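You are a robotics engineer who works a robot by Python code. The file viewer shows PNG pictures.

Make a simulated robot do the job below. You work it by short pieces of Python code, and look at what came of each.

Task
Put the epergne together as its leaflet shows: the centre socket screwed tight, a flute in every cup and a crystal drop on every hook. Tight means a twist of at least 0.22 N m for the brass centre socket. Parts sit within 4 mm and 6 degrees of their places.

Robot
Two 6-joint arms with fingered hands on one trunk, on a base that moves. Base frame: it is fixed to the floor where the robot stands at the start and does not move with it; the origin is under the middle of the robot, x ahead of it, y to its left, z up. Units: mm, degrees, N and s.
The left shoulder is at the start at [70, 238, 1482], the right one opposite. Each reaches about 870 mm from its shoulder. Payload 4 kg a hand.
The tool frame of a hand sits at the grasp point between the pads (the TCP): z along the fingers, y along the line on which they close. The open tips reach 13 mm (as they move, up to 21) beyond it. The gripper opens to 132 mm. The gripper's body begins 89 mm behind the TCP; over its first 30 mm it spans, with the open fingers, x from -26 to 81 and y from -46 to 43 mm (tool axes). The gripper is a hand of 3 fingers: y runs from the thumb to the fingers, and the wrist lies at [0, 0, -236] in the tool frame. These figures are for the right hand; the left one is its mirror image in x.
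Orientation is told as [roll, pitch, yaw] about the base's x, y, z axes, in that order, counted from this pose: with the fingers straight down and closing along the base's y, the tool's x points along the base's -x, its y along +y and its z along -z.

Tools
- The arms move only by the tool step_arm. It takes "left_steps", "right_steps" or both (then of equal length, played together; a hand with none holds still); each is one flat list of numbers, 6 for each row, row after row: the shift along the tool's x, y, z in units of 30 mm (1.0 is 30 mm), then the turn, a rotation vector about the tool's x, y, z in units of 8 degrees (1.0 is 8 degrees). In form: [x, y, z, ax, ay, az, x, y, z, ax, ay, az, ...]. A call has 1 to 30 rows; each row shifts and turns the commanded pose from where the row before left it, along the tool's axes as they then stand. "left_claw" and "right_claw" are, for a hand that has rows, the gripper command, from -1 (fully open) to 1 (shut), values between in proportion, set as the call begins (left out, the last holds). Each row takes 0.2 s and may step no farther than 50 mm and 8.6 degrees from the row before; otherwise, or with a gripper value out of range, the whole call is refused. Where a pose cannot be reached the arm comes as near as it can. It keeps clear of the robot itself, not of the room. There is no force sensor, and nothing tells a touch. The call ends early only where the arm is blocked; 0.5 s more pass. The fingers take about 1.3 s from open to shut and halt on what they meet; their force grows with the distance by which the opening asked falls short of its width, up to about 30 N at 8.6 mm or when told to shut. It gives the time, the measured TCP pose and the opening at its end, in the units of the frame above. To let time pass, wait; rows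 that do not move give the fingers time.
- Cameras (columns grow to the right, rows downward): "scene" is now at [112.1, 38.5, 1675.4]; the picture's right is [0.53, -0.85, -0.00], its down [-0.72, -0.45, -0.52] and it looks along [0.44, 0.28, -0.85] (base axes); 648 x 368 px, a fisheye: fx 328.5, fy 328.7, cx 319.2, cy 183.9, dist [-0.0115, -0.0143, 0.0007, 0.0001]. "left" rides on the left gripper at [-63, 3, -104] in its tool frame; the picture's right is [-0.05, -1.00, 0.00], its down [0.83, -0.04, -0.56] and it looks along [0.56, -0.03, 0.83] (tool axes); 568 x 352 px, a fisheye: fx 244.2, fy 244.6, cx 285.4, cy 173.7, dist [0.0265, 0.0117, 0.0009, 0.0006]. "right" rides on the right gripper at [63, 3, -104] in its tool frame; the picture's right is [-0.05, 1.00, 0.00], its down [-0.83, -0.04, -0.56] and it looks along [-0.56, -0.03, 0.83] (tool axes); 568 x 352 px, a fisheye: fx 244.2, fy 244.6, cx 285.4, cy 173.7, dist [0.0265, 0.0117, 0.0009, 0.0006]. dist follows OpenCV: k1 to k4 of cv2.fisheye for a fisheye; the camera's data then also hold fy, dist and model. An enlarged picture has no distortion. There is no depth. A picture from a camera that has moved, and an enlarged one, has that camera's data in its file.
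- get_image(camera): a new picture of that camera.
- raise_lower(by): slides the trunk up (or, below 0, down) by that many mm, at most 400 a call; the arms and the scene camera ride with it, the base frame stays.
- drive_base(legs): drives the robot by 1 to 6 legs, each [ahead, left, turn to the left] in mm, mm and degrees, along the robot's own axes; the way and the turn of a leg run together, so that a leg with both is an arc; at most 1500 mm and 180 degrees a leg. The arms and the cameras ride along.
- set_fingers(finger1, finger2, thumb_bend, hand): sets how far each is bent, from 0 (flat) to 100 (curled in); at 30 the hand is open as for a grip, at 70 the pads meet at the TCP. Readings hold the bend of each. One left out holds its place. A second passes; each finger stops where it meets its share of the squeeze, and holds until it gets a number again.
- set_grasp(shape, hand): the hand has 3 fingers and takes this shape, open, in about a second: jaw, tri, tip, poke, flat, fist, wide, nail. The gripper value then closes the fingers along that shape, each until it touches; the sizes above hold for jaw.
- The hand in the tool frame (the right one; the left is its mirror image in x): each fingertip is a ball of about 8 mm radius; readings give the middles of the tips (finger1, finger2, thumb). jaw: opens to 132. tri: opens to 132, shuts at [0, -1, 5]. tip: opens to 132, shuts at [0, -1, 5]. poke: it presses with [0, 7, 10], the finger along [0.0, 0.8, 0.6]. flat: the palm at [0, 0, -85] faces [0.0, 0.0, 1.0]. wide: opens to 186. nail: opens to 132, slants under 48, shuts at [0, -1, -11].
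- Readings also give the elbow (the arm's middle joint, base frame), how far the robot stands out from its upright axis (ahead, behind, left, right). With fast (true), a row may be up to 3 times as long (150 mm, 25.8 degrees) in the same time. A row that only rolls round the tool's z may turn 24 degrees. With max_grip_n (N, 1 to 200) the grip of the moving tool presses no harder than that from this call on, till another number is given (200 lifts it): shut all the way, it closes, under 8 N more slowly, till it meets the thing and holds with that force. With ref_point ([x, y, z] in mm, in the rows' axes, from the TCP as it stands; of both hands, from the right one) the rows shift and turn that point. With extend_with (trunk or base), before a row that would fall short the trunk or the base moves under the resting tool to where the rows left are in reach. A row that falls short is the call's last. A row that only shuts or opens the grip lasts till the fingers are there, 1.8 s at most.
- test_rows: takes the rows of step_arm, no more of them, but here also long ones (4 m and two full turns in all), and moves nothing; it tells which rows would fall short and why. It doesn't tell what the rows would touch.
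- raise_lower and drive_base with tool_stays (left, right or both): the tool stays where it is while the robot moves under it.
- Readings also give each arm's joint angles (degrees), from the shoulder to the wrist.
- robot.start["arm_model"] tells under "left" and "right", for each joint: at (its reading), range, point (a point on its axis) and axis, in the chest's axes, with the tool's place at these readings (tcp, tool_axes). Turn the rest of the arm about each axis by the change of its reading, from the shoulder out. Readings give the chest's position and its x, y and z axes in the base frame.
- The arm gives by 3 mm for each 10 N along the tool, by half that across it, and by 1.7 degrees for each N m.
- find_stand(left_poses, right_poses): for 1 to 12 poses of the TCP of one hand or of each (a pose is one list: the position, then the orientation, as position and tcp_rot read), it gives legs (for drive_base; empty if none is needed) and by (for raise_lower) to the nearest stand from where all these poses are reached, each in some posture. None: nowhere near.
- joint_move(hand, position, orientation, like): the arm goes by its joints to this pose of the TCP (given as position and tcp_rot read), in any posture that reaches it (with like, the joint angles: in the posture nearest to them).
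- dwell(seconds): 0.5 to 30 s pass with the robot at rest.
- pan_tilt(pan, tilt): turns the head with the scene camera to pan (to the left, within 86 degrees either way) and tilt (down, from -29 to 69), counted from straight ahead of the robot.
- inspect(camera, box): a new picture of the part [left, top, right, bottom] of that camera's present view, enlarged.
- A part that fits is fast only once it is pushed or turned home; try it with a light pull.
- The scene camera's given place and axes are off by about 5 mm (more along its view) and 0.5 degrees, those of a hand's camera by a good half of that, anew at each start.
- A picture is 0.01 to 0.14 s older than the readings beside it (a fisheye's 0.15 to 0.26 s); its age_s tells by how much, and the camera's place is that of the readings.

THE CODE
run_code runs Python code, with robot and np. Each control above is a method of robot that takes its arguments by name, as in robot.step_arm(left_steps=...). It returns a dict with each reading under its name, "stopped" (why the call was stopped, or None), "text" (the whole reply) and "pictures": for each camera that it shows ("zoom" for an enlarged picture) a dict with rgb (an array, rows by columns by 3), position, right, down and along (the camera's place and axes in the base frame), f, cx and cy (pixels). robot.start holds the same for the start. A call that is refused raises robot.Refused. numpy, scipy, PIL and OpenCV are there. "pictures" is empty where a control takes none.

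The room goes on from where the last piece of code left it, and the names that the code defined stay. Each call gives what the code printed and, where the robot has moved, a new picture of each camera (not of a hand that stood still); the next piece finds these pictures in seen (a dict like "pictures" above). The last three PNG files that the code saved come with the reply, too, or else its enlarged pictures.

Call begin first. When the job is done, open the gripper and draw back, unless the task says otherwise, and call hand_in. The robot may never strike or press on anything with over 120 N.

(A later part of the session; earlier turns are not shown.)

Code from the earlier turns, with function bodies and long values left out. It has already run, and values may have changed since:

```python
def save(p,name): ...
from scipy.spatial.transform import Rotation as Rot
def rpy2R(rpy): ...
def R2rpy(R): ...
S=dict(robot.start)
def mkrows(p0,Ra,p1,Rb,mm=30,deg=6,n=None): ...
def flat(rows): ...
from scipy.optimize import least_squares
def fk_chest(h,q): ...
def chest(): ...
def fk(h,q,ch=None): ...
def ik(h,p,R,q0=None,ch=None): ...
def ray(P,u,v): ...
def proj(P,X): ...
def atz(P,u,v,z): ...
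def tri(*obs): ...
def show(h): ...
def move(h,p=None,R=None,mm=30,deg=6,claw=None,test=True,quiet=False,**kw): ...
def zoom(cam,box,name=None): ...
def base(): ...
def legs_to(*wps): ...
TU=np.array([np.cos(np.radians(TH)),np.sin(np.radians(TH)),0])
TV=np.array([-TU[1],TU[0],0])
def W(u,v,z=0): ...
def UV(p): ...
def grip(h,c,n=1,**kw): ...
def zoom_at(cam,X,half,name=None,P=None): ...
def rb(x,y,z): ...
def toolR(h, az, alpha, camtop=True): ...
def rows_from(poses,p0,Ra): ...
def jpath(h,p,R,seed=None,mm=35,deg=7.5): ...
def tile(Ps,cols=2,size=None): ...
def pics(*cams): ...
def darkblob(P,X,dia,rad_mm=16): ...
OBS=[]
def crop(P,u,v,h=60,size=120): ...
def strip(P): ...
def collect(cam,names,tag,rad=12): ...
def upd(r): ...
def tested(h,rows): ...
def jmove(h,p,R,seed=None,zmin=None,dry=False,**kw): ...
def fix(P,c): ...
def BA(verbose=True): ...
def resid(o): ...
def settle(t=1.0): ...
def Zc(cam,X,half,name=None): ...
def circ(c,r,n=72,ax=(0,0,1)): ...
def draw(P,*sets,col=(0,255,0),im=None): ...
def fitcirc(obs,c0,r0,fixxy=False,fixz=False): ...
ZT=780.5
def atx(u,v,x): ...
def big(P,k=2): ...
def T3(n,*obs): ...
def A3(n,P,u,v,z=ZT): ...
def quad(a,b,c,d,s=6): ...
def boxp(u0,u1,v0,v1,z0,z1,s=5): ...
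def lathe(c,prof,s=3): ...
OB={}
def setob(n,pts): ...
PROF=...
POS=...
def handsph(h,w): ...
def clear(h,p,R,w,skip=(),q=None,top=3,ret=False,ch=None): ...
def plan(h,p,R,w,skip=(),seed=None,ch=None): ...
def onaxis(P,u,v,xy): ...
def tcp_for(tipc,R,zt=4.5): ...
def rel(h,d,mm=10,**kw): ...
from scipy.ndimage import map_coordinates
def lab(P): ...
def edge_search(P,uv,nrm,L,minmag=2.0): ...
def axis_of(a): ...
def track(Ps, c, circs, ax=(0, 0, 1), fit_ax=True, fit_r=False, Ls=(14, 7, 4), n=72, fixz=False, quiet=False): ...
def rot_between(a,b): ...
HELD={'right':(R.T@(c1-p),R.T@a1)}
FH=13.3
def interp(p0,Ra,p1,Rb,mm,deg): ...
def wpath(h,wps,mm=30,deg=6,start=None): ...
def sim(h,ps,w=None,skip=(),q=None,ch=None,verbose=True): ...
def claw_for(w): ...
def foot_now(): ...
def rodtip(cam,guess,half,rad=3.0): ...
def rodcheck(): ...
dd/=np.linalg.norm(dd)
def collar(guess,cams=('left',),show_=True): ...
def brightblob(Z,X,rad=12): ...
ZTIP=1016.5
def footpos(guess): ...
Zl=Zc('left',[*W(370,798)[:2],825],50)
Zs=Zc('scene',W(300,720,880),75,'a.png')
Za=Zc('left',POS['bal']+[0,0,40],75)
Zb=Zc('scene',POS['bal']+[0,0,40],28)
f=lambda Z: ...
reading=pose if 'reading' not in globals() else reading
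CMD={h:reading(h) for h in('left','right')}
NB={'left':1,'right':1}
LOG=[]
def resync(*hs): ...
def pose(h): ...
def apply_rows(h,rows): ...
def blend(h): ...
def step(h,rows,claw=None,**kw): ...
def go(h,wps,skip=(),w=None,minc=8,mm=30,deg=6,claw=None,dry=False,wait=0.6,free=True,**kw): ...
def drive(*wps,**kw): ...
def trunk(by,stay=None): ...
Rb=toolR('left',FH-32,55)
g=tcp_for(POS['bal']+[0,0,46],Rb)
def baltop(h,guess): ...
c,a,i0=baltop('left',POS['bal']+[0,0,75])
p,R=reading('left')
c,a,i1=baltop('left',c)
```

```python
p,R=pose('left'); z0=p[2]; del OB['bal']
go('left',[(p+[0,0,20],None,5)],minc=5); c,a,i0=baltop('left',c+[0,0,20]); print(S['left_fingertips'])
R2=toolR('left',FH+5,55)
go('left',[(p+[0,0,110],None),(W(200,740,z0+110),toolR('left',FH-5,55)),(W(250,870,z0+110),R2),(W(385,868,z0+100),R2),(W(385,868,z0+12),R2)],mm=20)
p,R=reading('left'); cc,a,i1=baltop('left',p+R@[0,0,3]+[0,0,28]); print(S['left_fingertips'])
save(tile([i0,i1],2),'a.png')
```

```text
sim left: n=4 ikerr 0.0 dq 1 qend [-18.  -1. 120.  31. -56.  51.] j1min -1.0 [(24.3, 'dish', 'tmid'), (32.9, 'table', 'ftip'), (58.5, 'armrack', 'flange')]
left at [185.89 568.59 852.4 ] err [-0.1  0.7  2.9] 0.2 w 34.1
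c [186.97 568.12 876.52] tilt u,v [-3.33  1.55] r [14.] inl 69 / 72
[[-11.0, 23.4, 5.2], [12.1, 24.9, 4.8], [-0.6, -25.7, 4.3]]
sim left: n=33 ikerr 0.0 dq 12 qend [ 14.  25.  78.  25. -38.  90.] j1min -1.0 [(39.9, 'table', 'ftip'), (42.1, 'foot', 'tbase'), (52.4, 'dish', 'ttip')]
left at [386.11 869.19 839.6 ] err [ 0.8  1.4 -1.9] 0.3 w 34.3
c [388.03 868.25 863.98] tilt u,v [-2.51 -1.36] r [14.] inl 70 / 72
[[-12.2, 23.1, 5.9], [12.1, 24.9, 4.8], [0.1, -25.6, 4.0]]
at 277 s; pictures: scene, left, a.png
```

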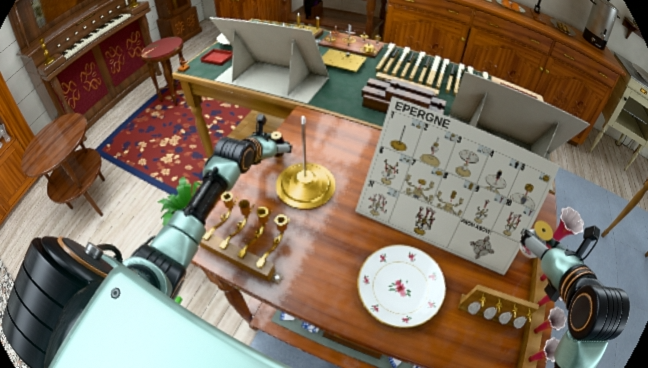

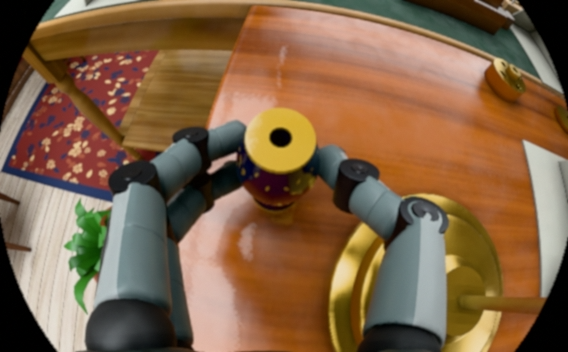

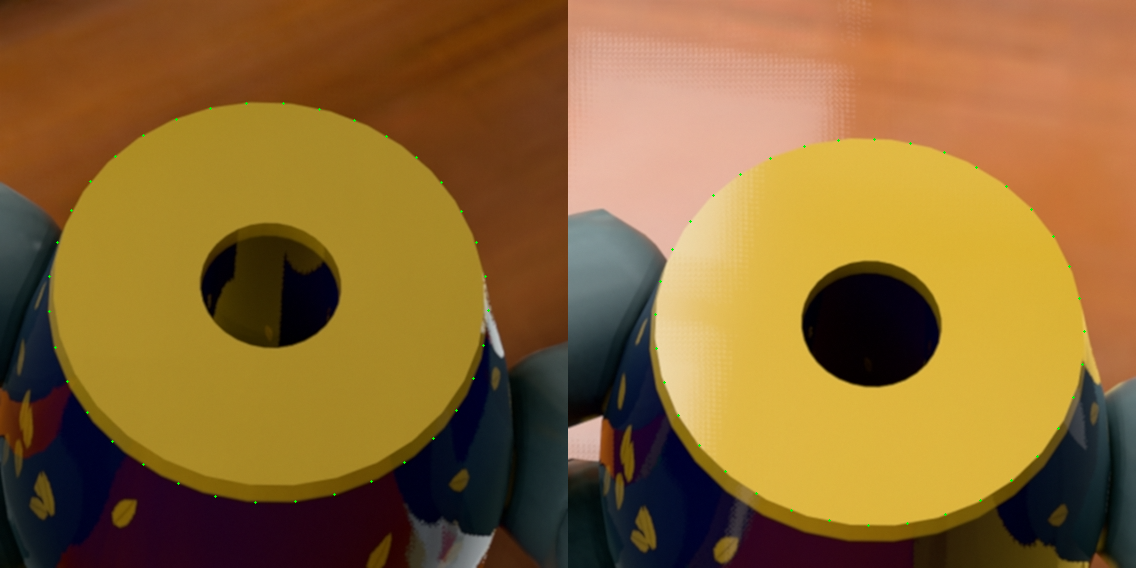

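```python
rel('left',[0,0,-10.5],mm=2); settle(.6); grip('left',claw_for(44)); grip('left',claw_for(66)); settle(.5)
cc,a,i1=baltop('left',cc-[0,0,8]); POS['bal']=np.array([*cc[:2],ZT]); setob('bal',lathe(POS['bal'],PROF['bal']))
p,R=pose('left'); Rg=toolR('left',FH+8,56)
go('left',[(p+[0,0,70]-15*TU,None,15),(W(250,850,930),None),(W(250,745,930),Rg)],minc=1)
cf,im=collar(POS['foot']+[0,0,40]); save(im[0],'a.png')
```

```text
left width 43.5 bend [57.0, 57.0, 57.0] tips [[-11.9, 29.3, 4.6], [12.1, 30.2, 4.8], [-0.2, -29.6, 3.9]]
left width 65.1 bend [50.0, 50.0, 50.0] tips [[-12.6, 41.6, 4.7], [11.4, 40.6, 4.9], [-0.1, -41.5, 3.7]]
c [389.65 871.18 856.88] tilt u,v [-2.75 -0.21] r [14.] inl 67 / 71
sim left: n=14 ikerr 0.0 dq 10 qend [ -8.  16. 125.   0. -62. 108.] j1min 16.0 [(11.1, 'bal', 'ftip'), (34.9, 'foot', 'tbase'), (42.9, 'table', 'ftip')]
left at [249.31 746.88 929.7 ] err [-1.1  1.7 -0.3] 0.3 w 65.5
c [322.47 747.71 820.5 ] tilt u,v [-0.  0.] r [22.] inl 60 / 66
at 286 s; pictures: scene, left, a.png
```

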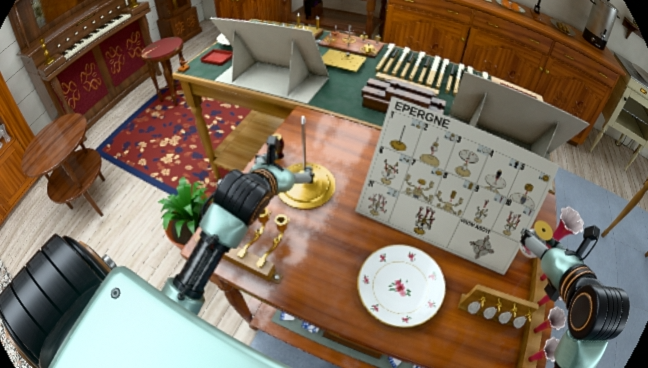

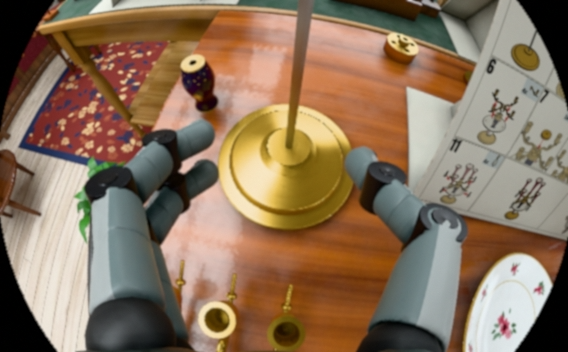

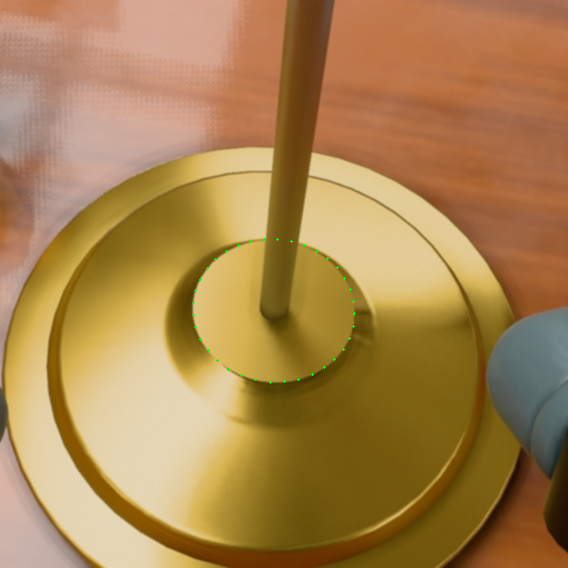

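```python
POS['foot']=np.array([*cf[:2],ZT]); setob('foot',lathe(POS['foot'],PROF['foot']))
drive([*W(-320,345)[:2],13.3])
Rg=toolR('left',FH+8,56)
go('left',[(W(250,740,930),Rg),(POS['foot']+[0,0,130]+10*Rg[:,2],Rg),(POS['foot']+[0,0,78]+16*Rg[:,2],Rg,12)],w=66)
grip('left',1); settle(.5)
off=14.5*TU-3.5*TV
go('left',[(W(255,688,849)+off,Rg)],skip=['foot'],w=5,mm=4,free=False)
Zl=Zc('left',W(255,688,825),50); Zs=Zc('scene',W(255,688,860),75); save(tile([draw(Zl,circ(W(255,688,820.5),4,10)),Zs],2),'a.png')
```

```text
base [-318.52  346.98] -0.3 t 288.2
sim left: n=11 ikerr 0.0 dq 9 qend [  9.  22.  87.  13. -41. 100.] j1min 16.0 [(15.7, 'foot', 'cam'), (30.9, 'arms', 'flange'), (47.8, 'table', 'ftip')]
left at [334.65 747.56 849.3 ] err [-0.5 -2.2 -0.3] 0.3 w 65.6
left width 0.0 bend [72.0, 72.0, 70.0] tips [[-11.6, 3.9, 3.5], [12.2, 4.3, 4.9], [-0.2, -2.0, 2.9]]
sim left: n=23 ikerr 0.0 dq 1 qend [ -4.  16. 105.   2. -46. 106.] j1min 16.0 [(5.6, 'arms', 'fbase'), (47.3, 'table', 'ftip'), (76.8, 'leaflet', 'tbase')]
Traceback (most recent call last):
  File "code61", line 8, in <module>
    go('left',[(W(255,688,849)+off,Rg)],skip=['foot'],w=5,mm=4,free=False)
    ~~^^^^^^^^^^^^^^^^^^^^^^^^^^^^^^^^^^^^^^^^^^^^^^^^^^^^^^^^^^^^^^^^^^^^
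  File "code57", line 26, in go
    if e>3 or c<minc or dq>35: raise RuntimeError('path refused by my check')
                               ^^^^^^^^^^^^^^^^^^^^^^^^^^^^^^^^^^^^^^^^^^^^^^
RuntimeError: path refused by my check
at 295 s; pictures: scene, right, left
```

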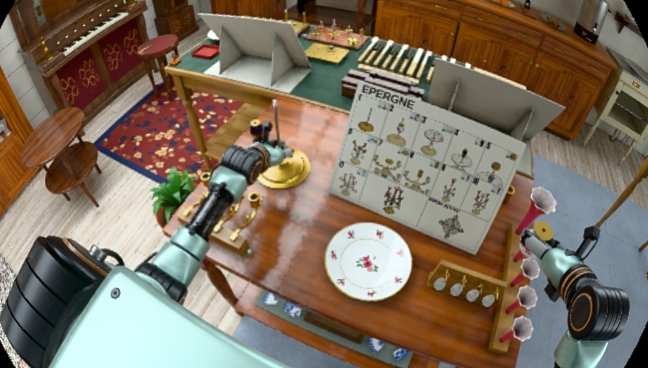

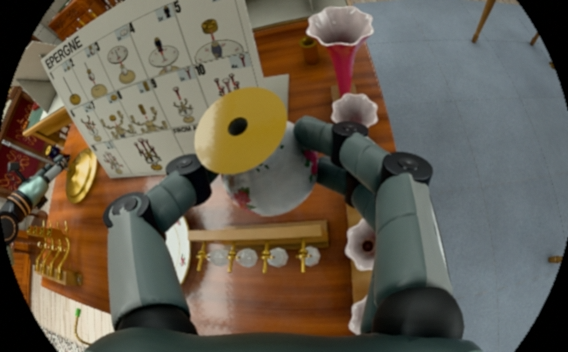

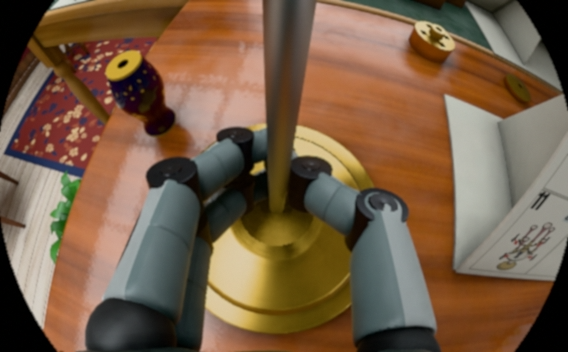

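```python
AV=[726,776.5,827,877.5]
for i,v in enumerate(AV): setob(f'arm{i}',np.vstack([lathe(W(156,v,ZT),[(14,45),(14,78),(9,78)]),quad(W(50,v-9,800),W(195,v+3,800),W(195,v+3,820),W(50,v-9,838))]))
del OB['arms']
go('left',[(W(255,688,849)+off,Rg)],skip=['foot'],w=5,mm=4,free=False)
Zl=Zc('left',W(255,688,825),50); Zs=Zc('scene',W(255,688,860),75); save(tile([draw(Zl,circ(W(255,688,820.5),4,10)),Zs],2),'a.png')
```

```text
sim left: n=23 ikerr 0.0 dq 1 qend [ -4.  16. 105.   2. -46. 106.] j1min 16.0 [(26.5, 'arm0', 'fbase'), (47.3, 'table', 'ftip'), (52.5, 'arm1', 'flange')]
left at [275.2  689.07 849.6 ] err [4.5 5.8 0.6] 0.7 w 0.0
at 301 s; pictures: scene, left, a.png
```

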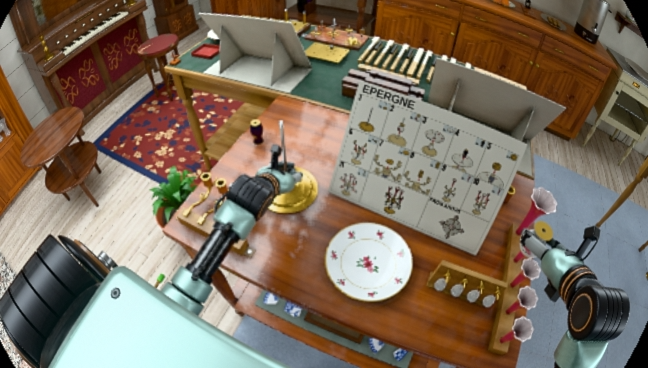

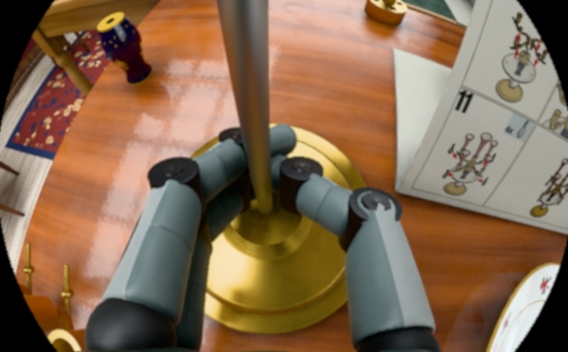

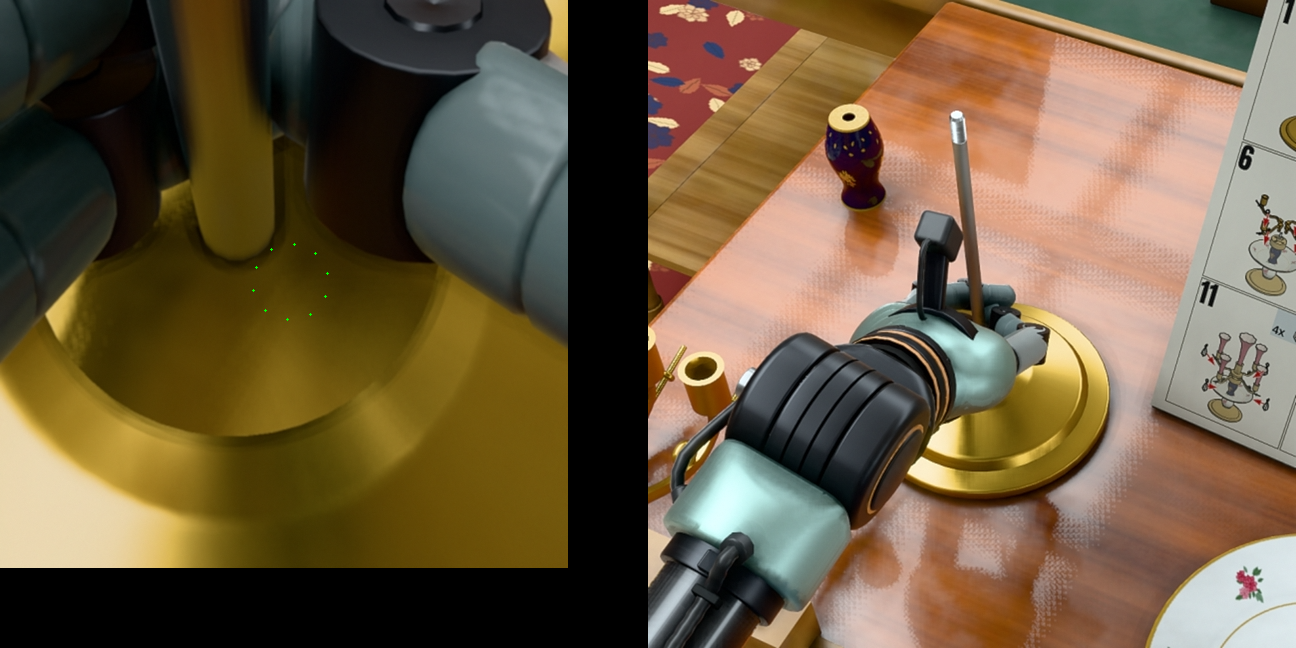

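```python
go('left',[(W(205,638,849)+off,Rg),(W(166,590,849)+off,Rg)],skip=['foot'],w=5,mm=4,free=False)
rel('left',(6*TU+6*TV),mm=3); grip('left',claw_for(60))
POS['foot']=W(172,596,ZT); setob('foot',lathe(POS['foot'],PROF['foot']))
p,R=pose('left')
go('left',[(p+[0,0,50],None),(p+[0,0,80]-50*TU,None),(W(120,650,960),toolR('left',FH-50,60))],w=60,minc=3)
cf,im=collar(POS['foot']+[0,0,40],('left','scene')); save(tile(im,2),'a.png')
```

```text
sim left: n=34 ikerr 0.0 dq 1 qend [-20.  -8. 121. -12. -45.  95.] j1min -8.0 [(24.2, 'arm0', 'fbase'), (45.5, 'dish', 'tmid'), (47.3, 'table', 'ftip')]
left at [186.16 590.61 849.2 ] err [4.6 5.3 0.2] 0.7 w 0.0
left width 59.3 bend [52.0, 52.0, 52.0] tips [[-11.7, 37.9, 6.4], [12.1, 36.7, 4.8], [-0.5, -38.4, 3.8]]
sim left: n=14 ikerr 28.9 dq 33 qend [-37.  90. 113. -10.  22. 162.] j1min -10.0 [(15.1, 'foot', 'cam'), (63.7, 'arm0', 'fbase'), (63.7, 'dish', 'tmid')]
Traceback (most recent call last):
  File "code63", line 6, in <module>
    go('left',[(p+[0,0,50],None),(p+[0,0,80]-50*TU,None),(W(120,650,960),toolR('left',FH-50,60))],w=60,minc=3)
    ~~^^^^^^^^^^^^^^^^^^^^^^^^^^^^^^^^^^^^^^^^^^^^^^^^^^^^^^^^^^^^^^^^^^^^^^^^^^^^^^^^^^^^^^^^^^^^^^^^^^^^^^^^
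  File "code57", line 26, in go
    if e>3 or c<minc or dq>35: raise RuntimeError('path refused by my check')
                               ^^^^^^^^^^^^^^^^^^^^^^^^^^^^^^^^^^^^^^^^^^^^^^
RuntimeError: path refused by my check
at 311 s; pictures: scene, left
```

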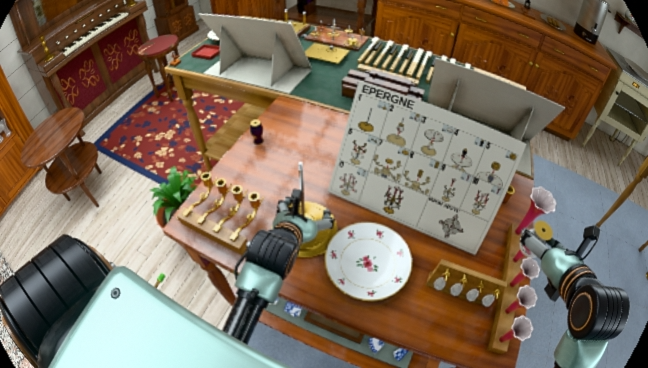

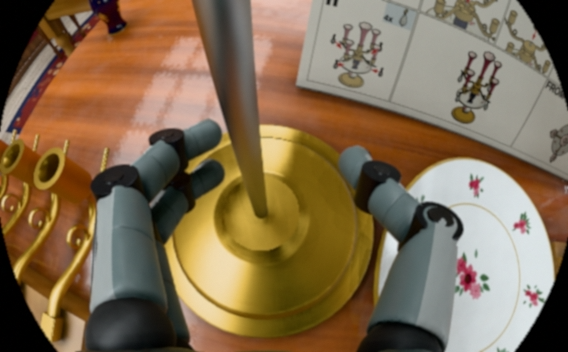

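```python
p,R=pose('left'); Ro=toolR('left',FH-45,62); c0=POS['foot']
go('left',[(p+[0,0,30],None),(c0+[0,0,125]-5*Ro[:,2],toolR('left',FH-20,60)),(c0+[0,0,170]-30*Ro[:,2],Ro),(c0+[0,0,190]-70*Ro[:,2],Ro)],w=60,minc=3)
cf,im=collar(POS['foot']+[0,0,40],('left','scene')); save(tile(im,2),'a.png')
POS['foot']=np.array([*cf[:2],ZT]); setob('foot',lathe(POS['foot'],PROF['foot']))
trunk(140)
```

```text
sim left: n=13 ikerr 44.7 dq 43 qend [-32.  90. 118. 161. -16.  -4.] j1min -6.0 [(15.1, 'foot', 'cam'), (60.2, 'arm0', 'fbase'), (68.3, 'dish', 'tmid')]
Traceback (most recent call last):
  File "code64", line 3, in <module>
    go('left',[(p+[0,0,30],None),(c0+[0,0,125]-5*Ro[:,2],toolR('left',FH-20,60)),(c0+[0,0,170]-30*Ro[:,2],Ro),(c0+[0,0,190]-70*Ro[:,2],Ro)],w=60,minc=3)
    ~~^^^^^^^^^^^^^^^^^^^^^^^^^^^^^^^^^^^^^^^^^^^^^^^^^^^^^^^^^^^^^^^^^^^^^^^^^^^^^^^^^^^^^^^^^^^^^^^^^^^^^^^^^^^^^^^^^^^^^^^^^^^^^^^^^^^^^^^^^^^^^^^^^^
  File "code57", line 26, in go
    if e>3 or c<minc or dq>35: raise RuntimeError('path refused by my check')
                               ^^^^^^^^^^^^^^^^^^^^^^^^^^^^^^^^^^^^^^^^^^^^^^
RuntimeError: path refused by my check
at 311 s; pictures: none, as the robot has not moved
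```

```python
p,R=pose('left')
go('left',[(p+[0,0,5]-35*TU+25*TV,None,12)],w=60,minc=3)
trunk(150)
Ro=toolR('left',FH-45,62)
go('left',[(c0+[0,0,200]-70*Ro[:,2],Ro)],w=60)
cf,im=collar(POS['foot']+[0,0,40],('left','scene')); save(tile(im,2),'a.png')
POS['foot']=np.array([*cf[:2],ZT]); setob('foot',lathe(POS['foot'],PROF['foot']))
```

```text
sim left: n=4 ikerr 0.0 dq 3 qend [-25.   3. 125.  -9. -45. 103.] j1min -6.0 [(7.6, 'foot', 'ttip'), (36.6, 'armrack', 'fbase'), (44.4, 'dish', 'tmid')]
left at [152.14 616.64 855.7 ] err [ 0.8 -0.7  1.7] 0.2 w 59.6
chest z 1409.9 L [ 152.64  617.45 1004.2 ] R [ 181.1   123.65 1173.9 ]
sim left: n=9 ikerr 0.0 dq 22 qend [-28.  54. 108. 110. -30.  17.] j1min 2.0 [(9.7, 'foot', 'ttip'), (136.0, 'arm0', 'ftip'), (159.7, 'arm1', 'ftip')]
left at [ 127.86  639.13 1012.3 ] err [-0.3 -0.7 -1.1] 0.2 w 59.6
c [168.98 598.08 820.5 ] tilt u,v [-0. -0.] r [22.] inl 77 / 107
at 318 s; pictures: scene, right, left, a.png
```

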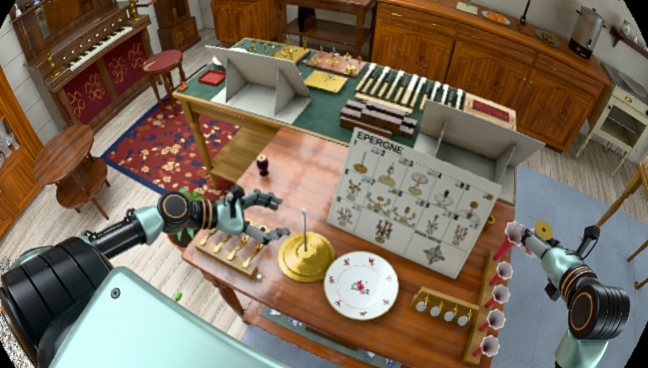

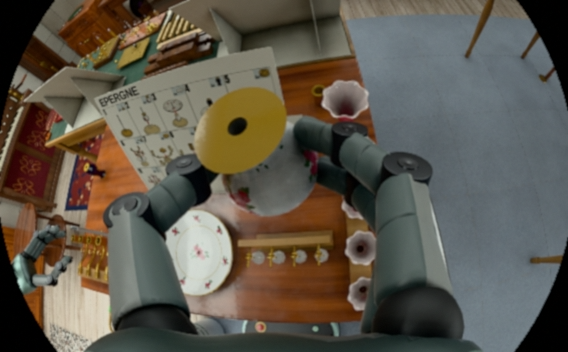

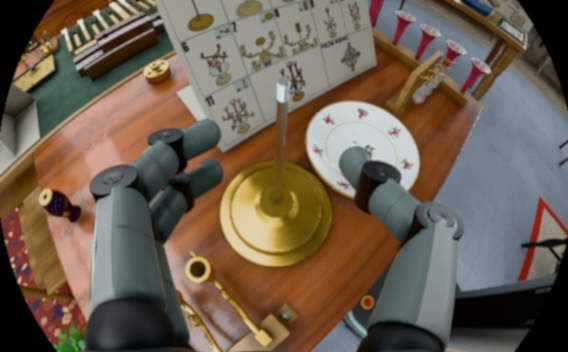

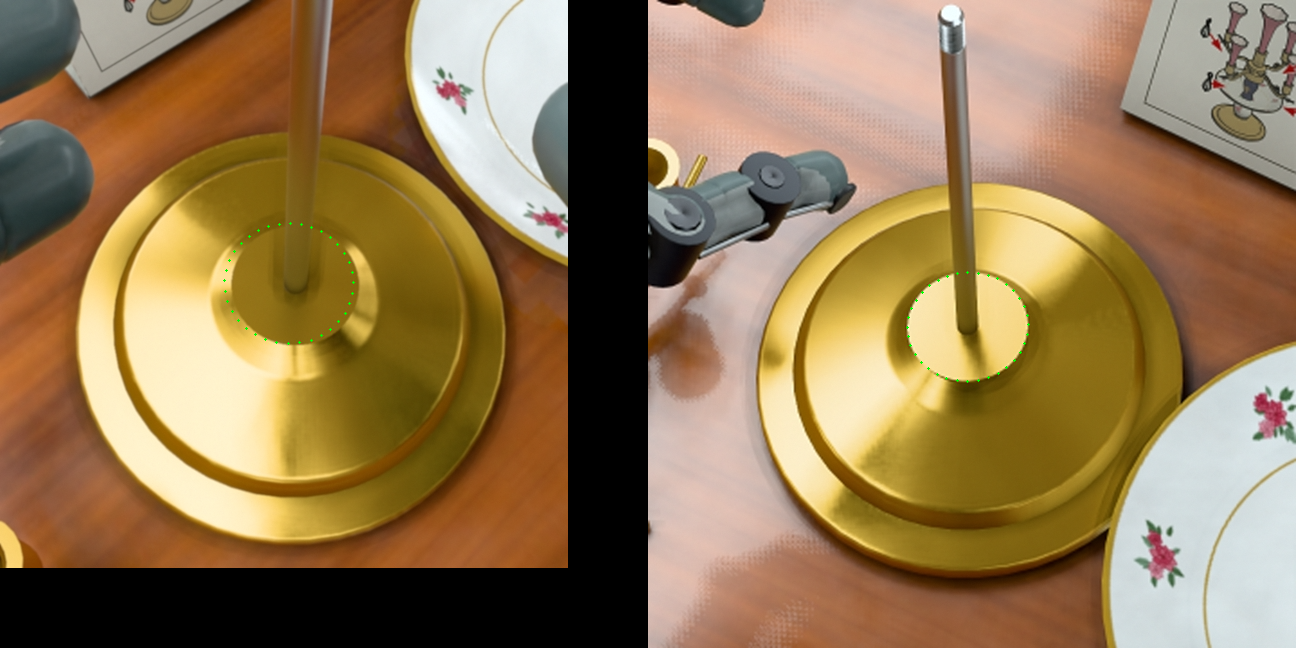

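```python
def chest_at(u,v,hd,z): return W(u,v,z),Rot.from_euler('z',13.3+hd,degrees=True).as_matrix()
def Rz(a): return Rot.from_euler('z',a,degrees=True).as_matrix()
drive([*W(-330,425)[:2],13.3+26])
upd(robot.pan_tilt(pan=-5,tilt=56)); settle(.5)
def knop_meas(h='right'):
    p,R=reading(h); g=p+R@HELD[h][0]; Z=Zc(h,g,62); c,a,im=track([Z],g,[(20.8,0)],R@HELD[h][1],Ls=(25,12,6,4)); HELD[h]=(R.T@(c-p),R.T@a); print('held',HELD[h]); return c,a,im[0]
c,a,im=knop_meas()
def held_pose(h,top,R_like):
    # tool pose that puts the held part's marked point at top with its axis upright, as near R_like as can be
    R=rot_between(R_like@HELD[h][1],[0,0,1])@R_like; return np.array(top)-R@HELD[h][0],R
rod=POS['foot'][:2]
for az in(60,75,90):
  for z in(1090,880):
    p,R=held_pose('right',[*rod,z],toolR('right',FH+az,55)); plan('right',p,R,40,skip=['foot'])
for az in(-30,-45):
    Ro=toolR('left',FH+az,78); plan('left',np.array([*rod,985])-70*Ro[:,2],Ro,100)
```

```text
base [-332.11  420.79] 26.5 t 321.6
c [ 214.31  454.56 1206.54] tilt u,v [ 3.87 -0.33] r [20.8] inl 40 / 49
held (array([ 25.01, -12.69, -15.87]), array([ 0.83, -0.16, -0.54]))
ik 0.0 [ -4.63 -10.5    0.   117.27  27.88 -69.55  56.79] [(203.4, 'leaflet', 'fbase'), (218.0, 'arm0', 'ttip'), (231.4, 'dish', 'ftip')]
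ik 0.0 [ -3.31  -5.07   0.    77.51  51.59 -38.65  27.57] [(34.5, 'dish', 'fbase'), (42.8, 'table', 'ftip'), (93.0, 'arm0', 'ttip')]
ik 0.0 [  2.51  -0.67   0.   110.19  44.34 -76.21  49.95] [(189.6, 'leaflet', 'fbase'), (217.4, 'arm0', 'ftip'), (226.9, 'droprack', 'forearm')]
ik 0.0 [  3.96  -0.35   0.    69.77  60.46 -51.61  15.73] [(42.7, 'table', 'ftip'), (44.4, 'dish', 'fbase'), (86.2, 'leaflet', 'fbase')]
ik 0.0 [ 10.57   3.88   0.   100.26  56.06 -84.73  39.78] [(179.1, 'leaflet', 'fbase'), (213.1, 'arm0', 'ftip'), (213.6, 'droprack', 'forearm')]
ik 0.0 [ 13.7    2.21   0.    57.33  64.31 -64.1    4.17] [(42.7, 'table', 'ftip'), (55.1, 'dish', 'fbase'), (75.7, 'leaflet', 'fbase')]
ik 0.0 [ -9.53 -10.13   0.    96.54  67.75 -57.73   3.96] [(71.9, 'foot', 'ftip'), (124.0, 'arm0', 'ftip'), (143.9, 'arm1', 'fmid')]
ik 0.0 [  3.13  -3.14   0.    84.18  75.09 -71.04   1.29] [(71.9, 'foot', 'ftip'), (122.5, 'arm0', 'fmid'), (134.0, 'arm1', 'fbase')]
at 323 s; pictures: scene, right, left, 592_zoom.png
```

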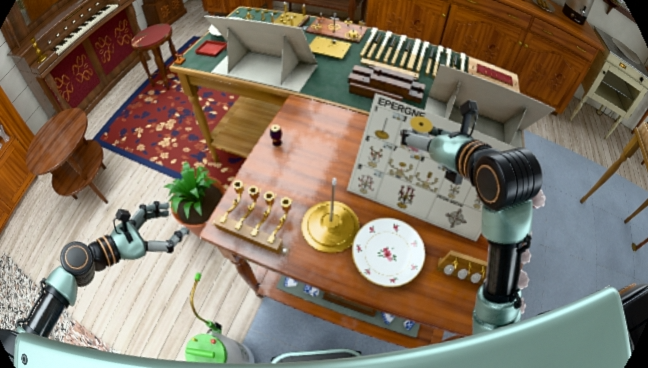

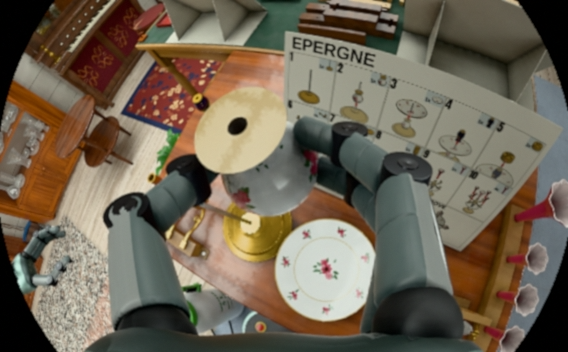

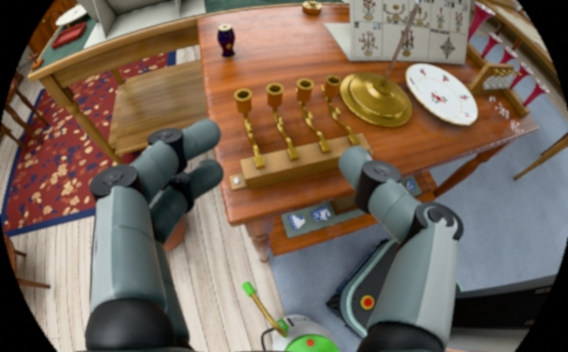

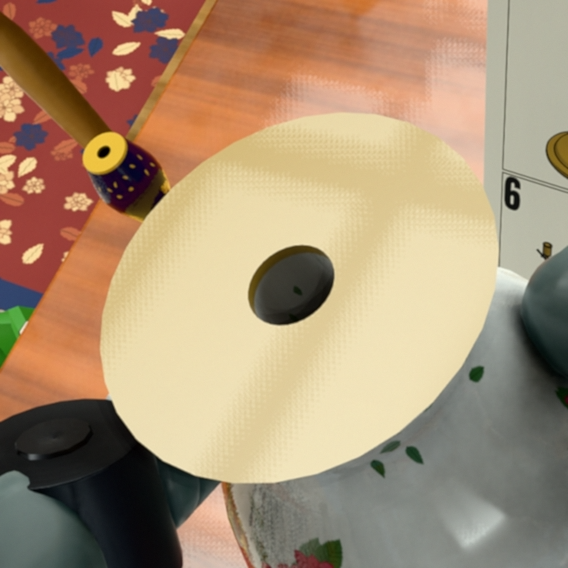

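```python
HELD['right']=(np.array([22.92,-12.65,-15.61]),np.array([0.79,-0.2,-0.58])/np.linalg.norm([0.79,-0.2,-0.58]))
Ro=toolR('left',FH-42,80)
go('left',[(np.array([*rod,965])-85*Ro[:,2],Ro)],claw=claw_for(125),w=125)
pk,Rk=held_pose('right',[*rod,ZTIP+60+20],toolR('right',FH+75,55))
go('right',[(pk+[0,0,50],Rk),(pk,Rk,12)],wait=1)
c,a,im=knop_meas()
Zl=Zc('left',[*rod,ZTIP+25],55); Zs=Zc('scene',[*rod,ZTIP+25],28)
save(tile([im,Zl,Zs],3),'a.png')
```

```text
sim left: n=10 ikerr 0.0 dq 9 qend [  0.  -2.  82.  81. -67.  -4.] j1min -2.0 [(91.9, 'foot', 'ftip'), (100.3, 'arm0', 'ftip'), (108.7, 'arm1', 'ftip')]
left at [107.33 657.03 978.1 ] err [-0.1  3.  -1.7] 0.2 w 125.3
sim right: n=14 ikerr 0.0 dq 5 qend [  5.  -1. 111.  43. -81.  54.] j1min -1.0 [(33.1, 'foot', 'ftip'), (194.1, 'leaflet', 'fbase'), (218.2, 'flute0', 'elbow')]
right at [ 175.73  594.72 1066.5 ] err [ 0.5 -0.5 -0.3] 0.3 w 39.8
c [ 168.38  597.73 1098.71] tilt u,v [3.07 3.48] r [20.8] inl 43 / 49
held (array([ 24.77, -14.28, -16.82]), array([ 0.84, -0.17, -0.52]))
at 332 s; pictures: scene, right, left, a.png
```

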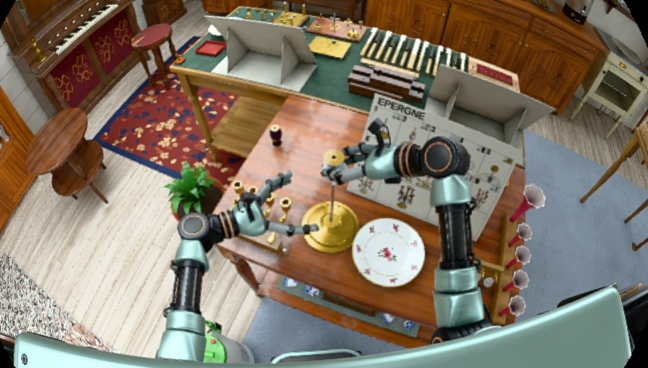

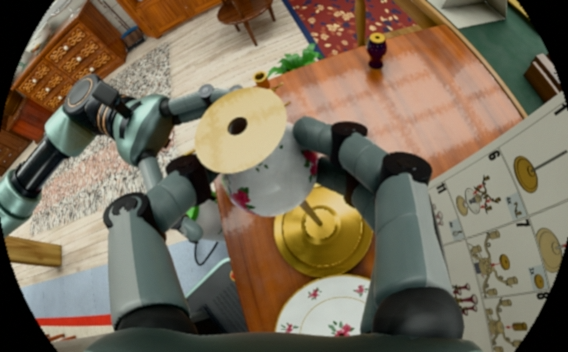

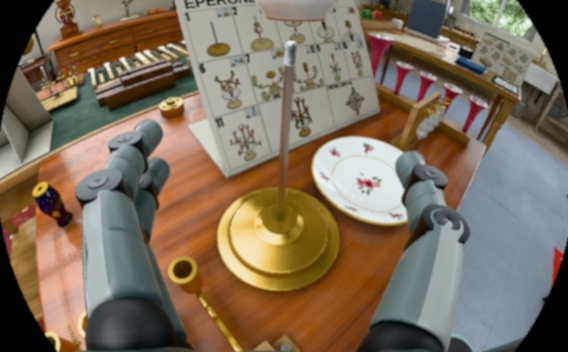

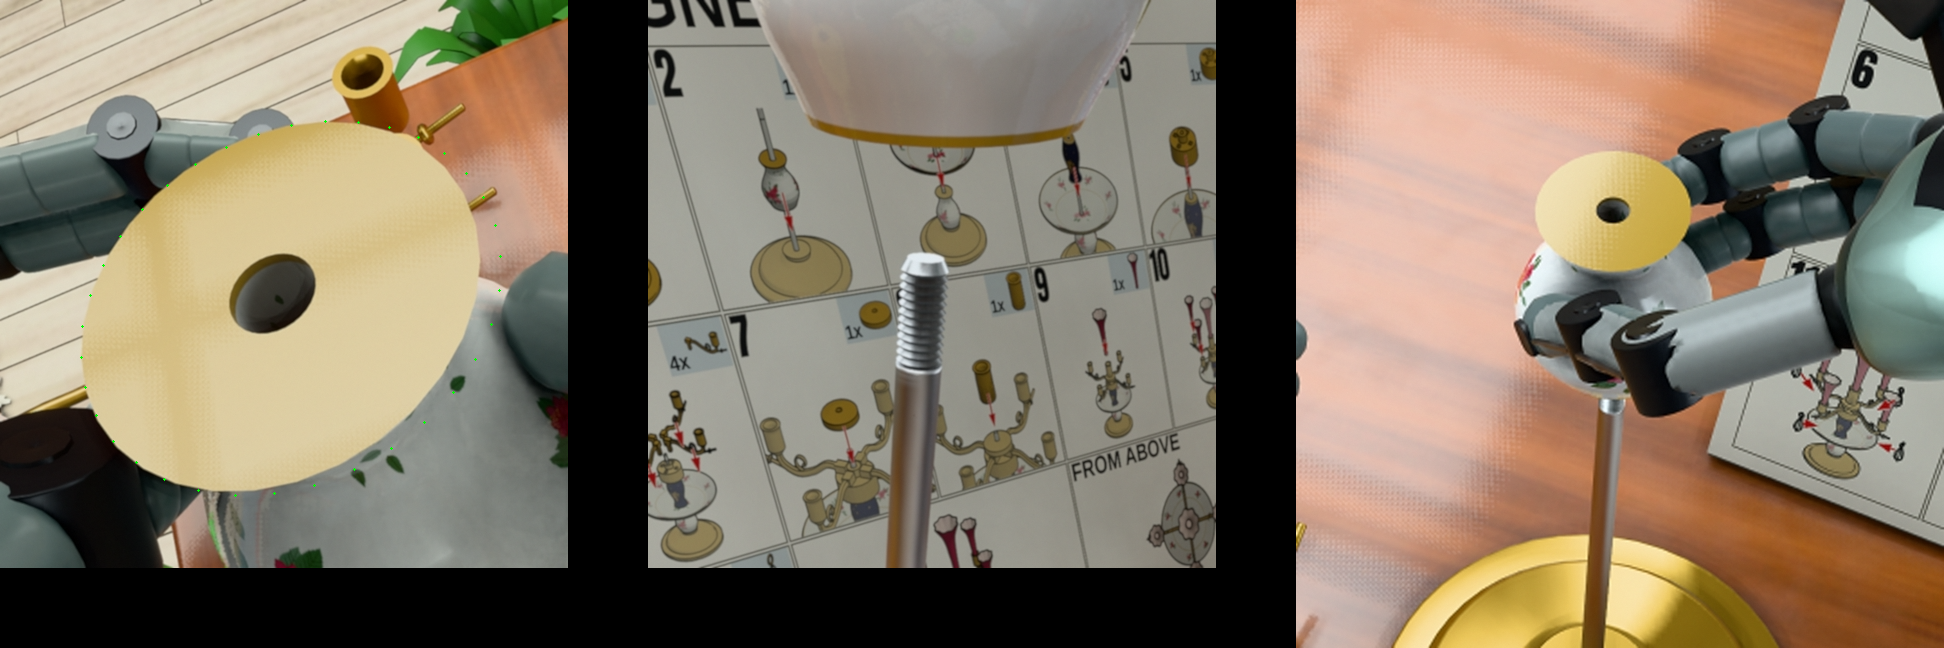

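```python
def latdir(P,xy):
    d=np.array([xy[0]-P['position'][0],xy[1]-P['position'][1],0]); d/=np.linalg.norm(d); return np.array([d[1],-d[0],0])
def vline(P,xy,z0,z1,r=4.0,rng=6,ax=(0,0,1),zref=None):
    # lateral offset (mm, along latdir) of a cylinder of radius r from the guessed axis
    n=latdir(P,xy); s=np.arange(-rng-r-1,rng+r+1,.05); zs=np.linspace(z0,z1,40); I=lab(P); ax=np.array(ax,float); zref=z0 if zref is None else zref
    C=np.array([*xy[:2],zref])+((zs-zref)/ax[2])[:,None]*ax
    X=C[:,None,:]+s[None,:,None]*n; uv=proj(P,X); H,Wd=I.shape[:2]
    ok=((uv[...,0]>1)&(uv[...,0]<Wd-2)&(uv[...,1]>1)&(uv[...,1]<H-2)).all(1)
    if ok.sum()<5: return None
    val=np.stack([map_coordinates(I[...,c],[uv[ok][...,1],uv[ok][...,0]],order=1) for c in range(3)],-1)
    g=np.sqrt(np.linalg.norm(np.gradient(val,axis=1),axis=2)).mean(0)
    offs=np.arange(-rng,rng,.05); sc=[max(np.interp(o-r*k,s,g)*np.interp(o+r*k,s,g) for k in(.98,1,1.02)) for o in offs]
    o=offs[int(np.argmax(sc))]; return np.array([*xy[:2],0])+o*n
def drawv(P,X,z0,z1,r,im=None,col=(0,255,0)):
    n=latdir(P,X); return draw(P,*[[np.array([X[0],X[1],z])+sg*r*n for z in np.linspace(z0,z1,8)] for sg in(-1,1)],im=im,col=col)
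def solve2(meas):
    A=np.array([n[:2] for n,_ in meas]); b=np.array([v for _,v in meas]); x,*_=np.linalg.lstsq(A,b,rcond=None); print('lateral',b.round(2),'res',(A@x-b).round(2),'-> du,dv',round(x@TU[:2],2),round(x@TV[:2],2)); return np.r_[x,0]
HELD['right']=(np.array([22.92,-12.65,-15.61]),np.array([0.79,-0.2,-0.58])/np.linalg.norm([0.79,-0.2,-0.58]))
def knop_views():
    p,R=reading('right'); g=p+R@HELD['right'][0]; a0=R@HELD['right'][1]
    Zs=Zc('scene',g-[0,0,55],28); cs,as_,ims=track([Zs],g,[(20.8,0)],a0,Ls=(14,8,4))
    Zr=Zc('right',g,62); cr,ar,imr=track([Zr],cs,[(20.8,0)],as_,Ls=(20,10,5,3))
    Zr2=Zc('right',[*rod,930],45); Zl=Zc('left',[*rod,ZTIP],55)
    rs=vline(Zs,rod,930,985); rr=vline(Zr2,rod,860,940); rl=vline(Zl,rod,960,998)
    return dict(Zs=Zs,Zr=Zr,Zr2=Zr2,Zl=Zl,cs=cs,as_=as_,cr=cr,ar=ar,rs=rs,rr=rr,rl=rl,ims=[drawv(Zs,rs,930,1000,4,ims[0]),imr[0],drawv(Zr2,rr,850,950,4),drawv(Zl,rl,960,1010,4)])
K=knop_views(); save(tile(K['ims'],2),'a.png'); print([UV(K[k]) for k in('rs','rr','rl')])
```

```text
c [ 164.28  599.65 1100.25] tilt u,v [0.4  2.77] r [20.8] inl 72 / 72
c [ 166.77  597.47 1102.2 ] tilt u,v [6.95 1.1 ] r [20.8] inl 36 / 42
[array([169.09, 597.74,   0.  ]), array([168.61, 597.95,   0.  ]), array([168.1 , 597.13,   0.  ])]
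at 332 s; pictures: a.png
```

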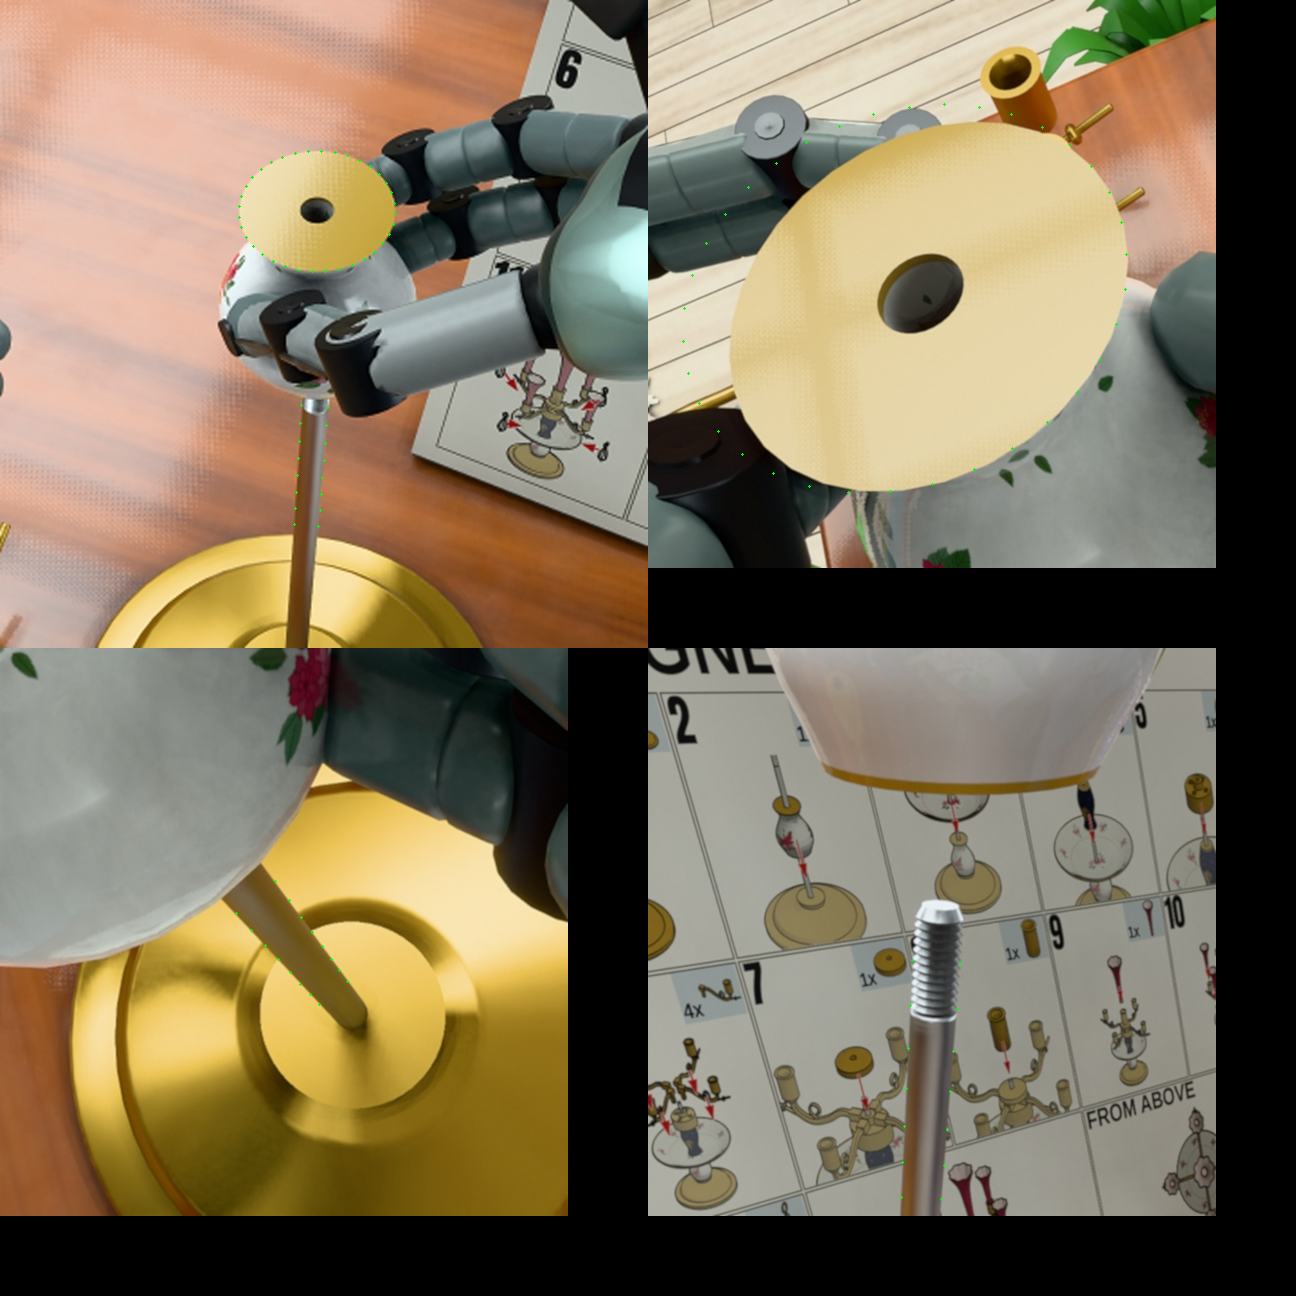

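```python
def circ_pts(obs,r,c0,a0=(0,0,1),fit_ax=True,fit_r=False):
    a0=np.array(a0,float); x0=np.r_[c0,a0[:2]/a0[2],r]
    def f(x):
        a=axis_of(x[3:5]); X=circ(x[:3],x[5],720,a); out=[]
        for P,pts in obs:
            uv=proj(P,X); t=np.roll(uv,-1,0)-np.roll(uv,1,0); t/=np.linalg.norm(t,axis=1)[:,None]
            for q in pts:
                k=np.argmin(np.linalg.norm(uv-q,axis=1)); e=np.array(q)-uv[k]; out.append(e[0]*t[k,1]-e[1]*t[k,0])
        return np.r_[out,(x[:3]-x0[:3])*.02,(x[3:5]-x0[3:5])*(1 if fit_ax else 1e4),(x[5]-r)*(.01 if fit_r else 100)]
    s=least_squares(f,x0,x_scale=[1,1,1,.03,.03,1]); return s.x[:3],axis_of(s.x[3:5]),s.x[5]
c,a,_=circ_pts([(K['Zr'],[(82,350),(110,255),(230,148),(345,123),(479,245),(420,395),(240,491),(130,462)])],20.8,K['cs'],K['as_'])
cr,ar,imr=track([K['Zr']],c,[(20.8,0)],a,Ls=(5,3,3)); K['cr'],K['ar']=cr,ar
p,R=reading('right'); HELD['right']=(R.T@(cr-p),R.T@ar); print(HELD)
Zl=K['Zl']; b0=cr-60*ar; n=latdir(Zl,rod)
def onplane(P,u,v,X0,nrm):
    o,d=ray(P,u,v); return o+d*((X0-o)@nrm)/(d@nrm)
fw=np.array([-n[1],n[0],0]); A=onplane(Zl,825-648,776-648,b0,fw); B=onplane(Zl,1096-648,773-648,b0,fw)
print('bottom ring width',np.linalg.norm(A-B),'z',A[2],B[2],'pred z',b0[2],'tip z',onplane(Zl,940-648,903-648,b0,fw)[2])
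print('bottom');solve2([(n,((A+B)/2-K['rl'])@n),(latdir(K['Zs'],rod),(K['cs']-60*K['as_']-K['rs'])@latdir(K['Zs'],rod)),(latdir(K['Zr'],rod),(b0-K['rr'])@latdir(K['Zr'],rod))])
print('top');solve2([(latdir(K['Zs'],rod),(K['cs']-K['rs'])@latdir(K['Zs'],rod)),(latdir(K['Zr'],rod),(cr-K['rr'])@latdir(K['Zr'],rod))])
save(imr[0],'a.png')
```

```text
c [ 166.6   599.91 1096.54] tilt u,v [0.25 2.91] r [20.8] inl 70 / 71
{'right': (array([ 23.64, -16.08, -13.96]), array([ 0.82, -0.21, -0.53]))}
bottom ring width 39.88517022401567 z 1034.353221757845 1037.0851875801088 pred z 1036.616806997777 tip z 1018.8761924453328
bottom
lateral [ 1.65 -0.57 -2.5 ] res [ 0.13 -0.06  0.11] -> du,dv -2.5 -0.1
top
lateral [-3.23 -1.23] res [-0. -0.] -> du,dv -2.26 2.68
at 332 s; pictures: a.png
```

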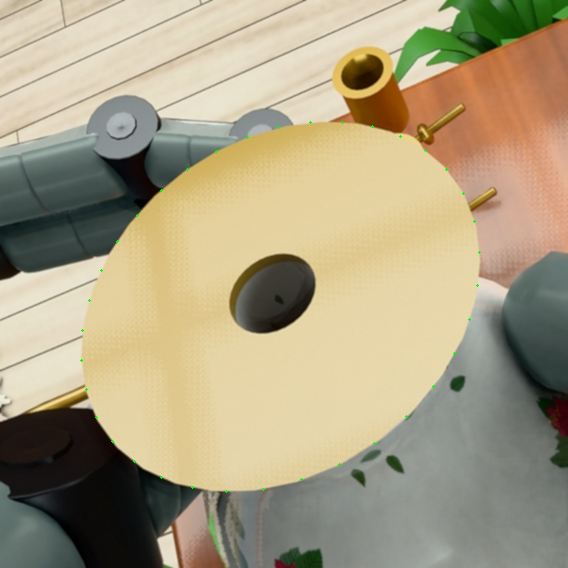

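```python
def adjust(h,shift=(0,0,0),pivot=None,axis=None,Q=None,mm=3,deg=1.5,wait=.8,**kw):
    p,R=pose(h); Q=np.eye(3) if axis is None and Q is None else (Q if Q is not None else rot_between(axis,[0,0,1])); pivot=p if pivot is None else np.array(pivot)
    p1=pivot+Q@(p-pivot)+np.array(shift,float); rows=rows_from(interp(p,R,p1,Q@R,mm,deg),p,R); r=step(h,rows,**kw)
    if wait: settle(wait)
    return r
adjust('right',2.5*TU+0.1*TV+[0,0,-13],b0,(ar+K['as_'])/2)
def knop_views(zr=(930,985)):
    p,R=reading('right'); g=p+R@HELD['right'][0]; a0=R@HELD['right'][1]
    Zr=Zc('right',g,62); cr,ar,imr=track([Zr],g,[(20.8,0)],a0,Ls=(8,4,3))
    Zs=Zc('scene',g-[0,0,55],28); cs,as_,ims=track([Zs],cr,[(20.8,0)],ar,Ls=(14,8,4))
    Zr2=Zc('right',[*rod,930],45); Zl=Zc('left',[*rod,ZTIP],55)
    rs=vline(Zs,rod,*zr); rr=vline(Zr2,rod,850,920); rl=vline(Zl,rod,960,998)
    ns,nr=latdir(Zs,rod),latdir(Zr,rod)
    print('bottom',end=' ');db=solve2([(ns,(cs-60*as_-rs)@ns),(nr,(cr-60*ar-rr)@nr)])
    print('top',end=' ');dt=solve2([(ns,(cs-rs)@ns),(nr,(cr-rr)@nr)])
    return dict(Zs=Zs,Zr=Zr,Zl=Zl,cr=cr,ar=ar,db=db,dt=dt,rl=rl,ims=[drawv(Zs,rs,930,1000,4,ims[0]),imr[0],drawv(Zr2,rr,850,950,4),drawv(Zl,rl,960,1010,4)])
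K=knop_views(); save(tile([K['ims'][3],K['ims'][0]],2),'a.png')
```

```text
c [ 170.39  593.19 1091.15] tilt u,v [-8.44  0.56] r [20.8] inl 23 / 33
c [ 135.28  585.47 1133.13] tilt u,v [-2.34  8.84] r [20.8] inl 44 / 57
bottom lateral [11.4  7. ] res [-0. -0.] -> du,dv 10.57 -8.69
top lateral [ 1.87 -1.09] res [ 0. -0.] -> du,dv -0.41 -2.08
at 334 s; pictures: scene, right, a.png
```

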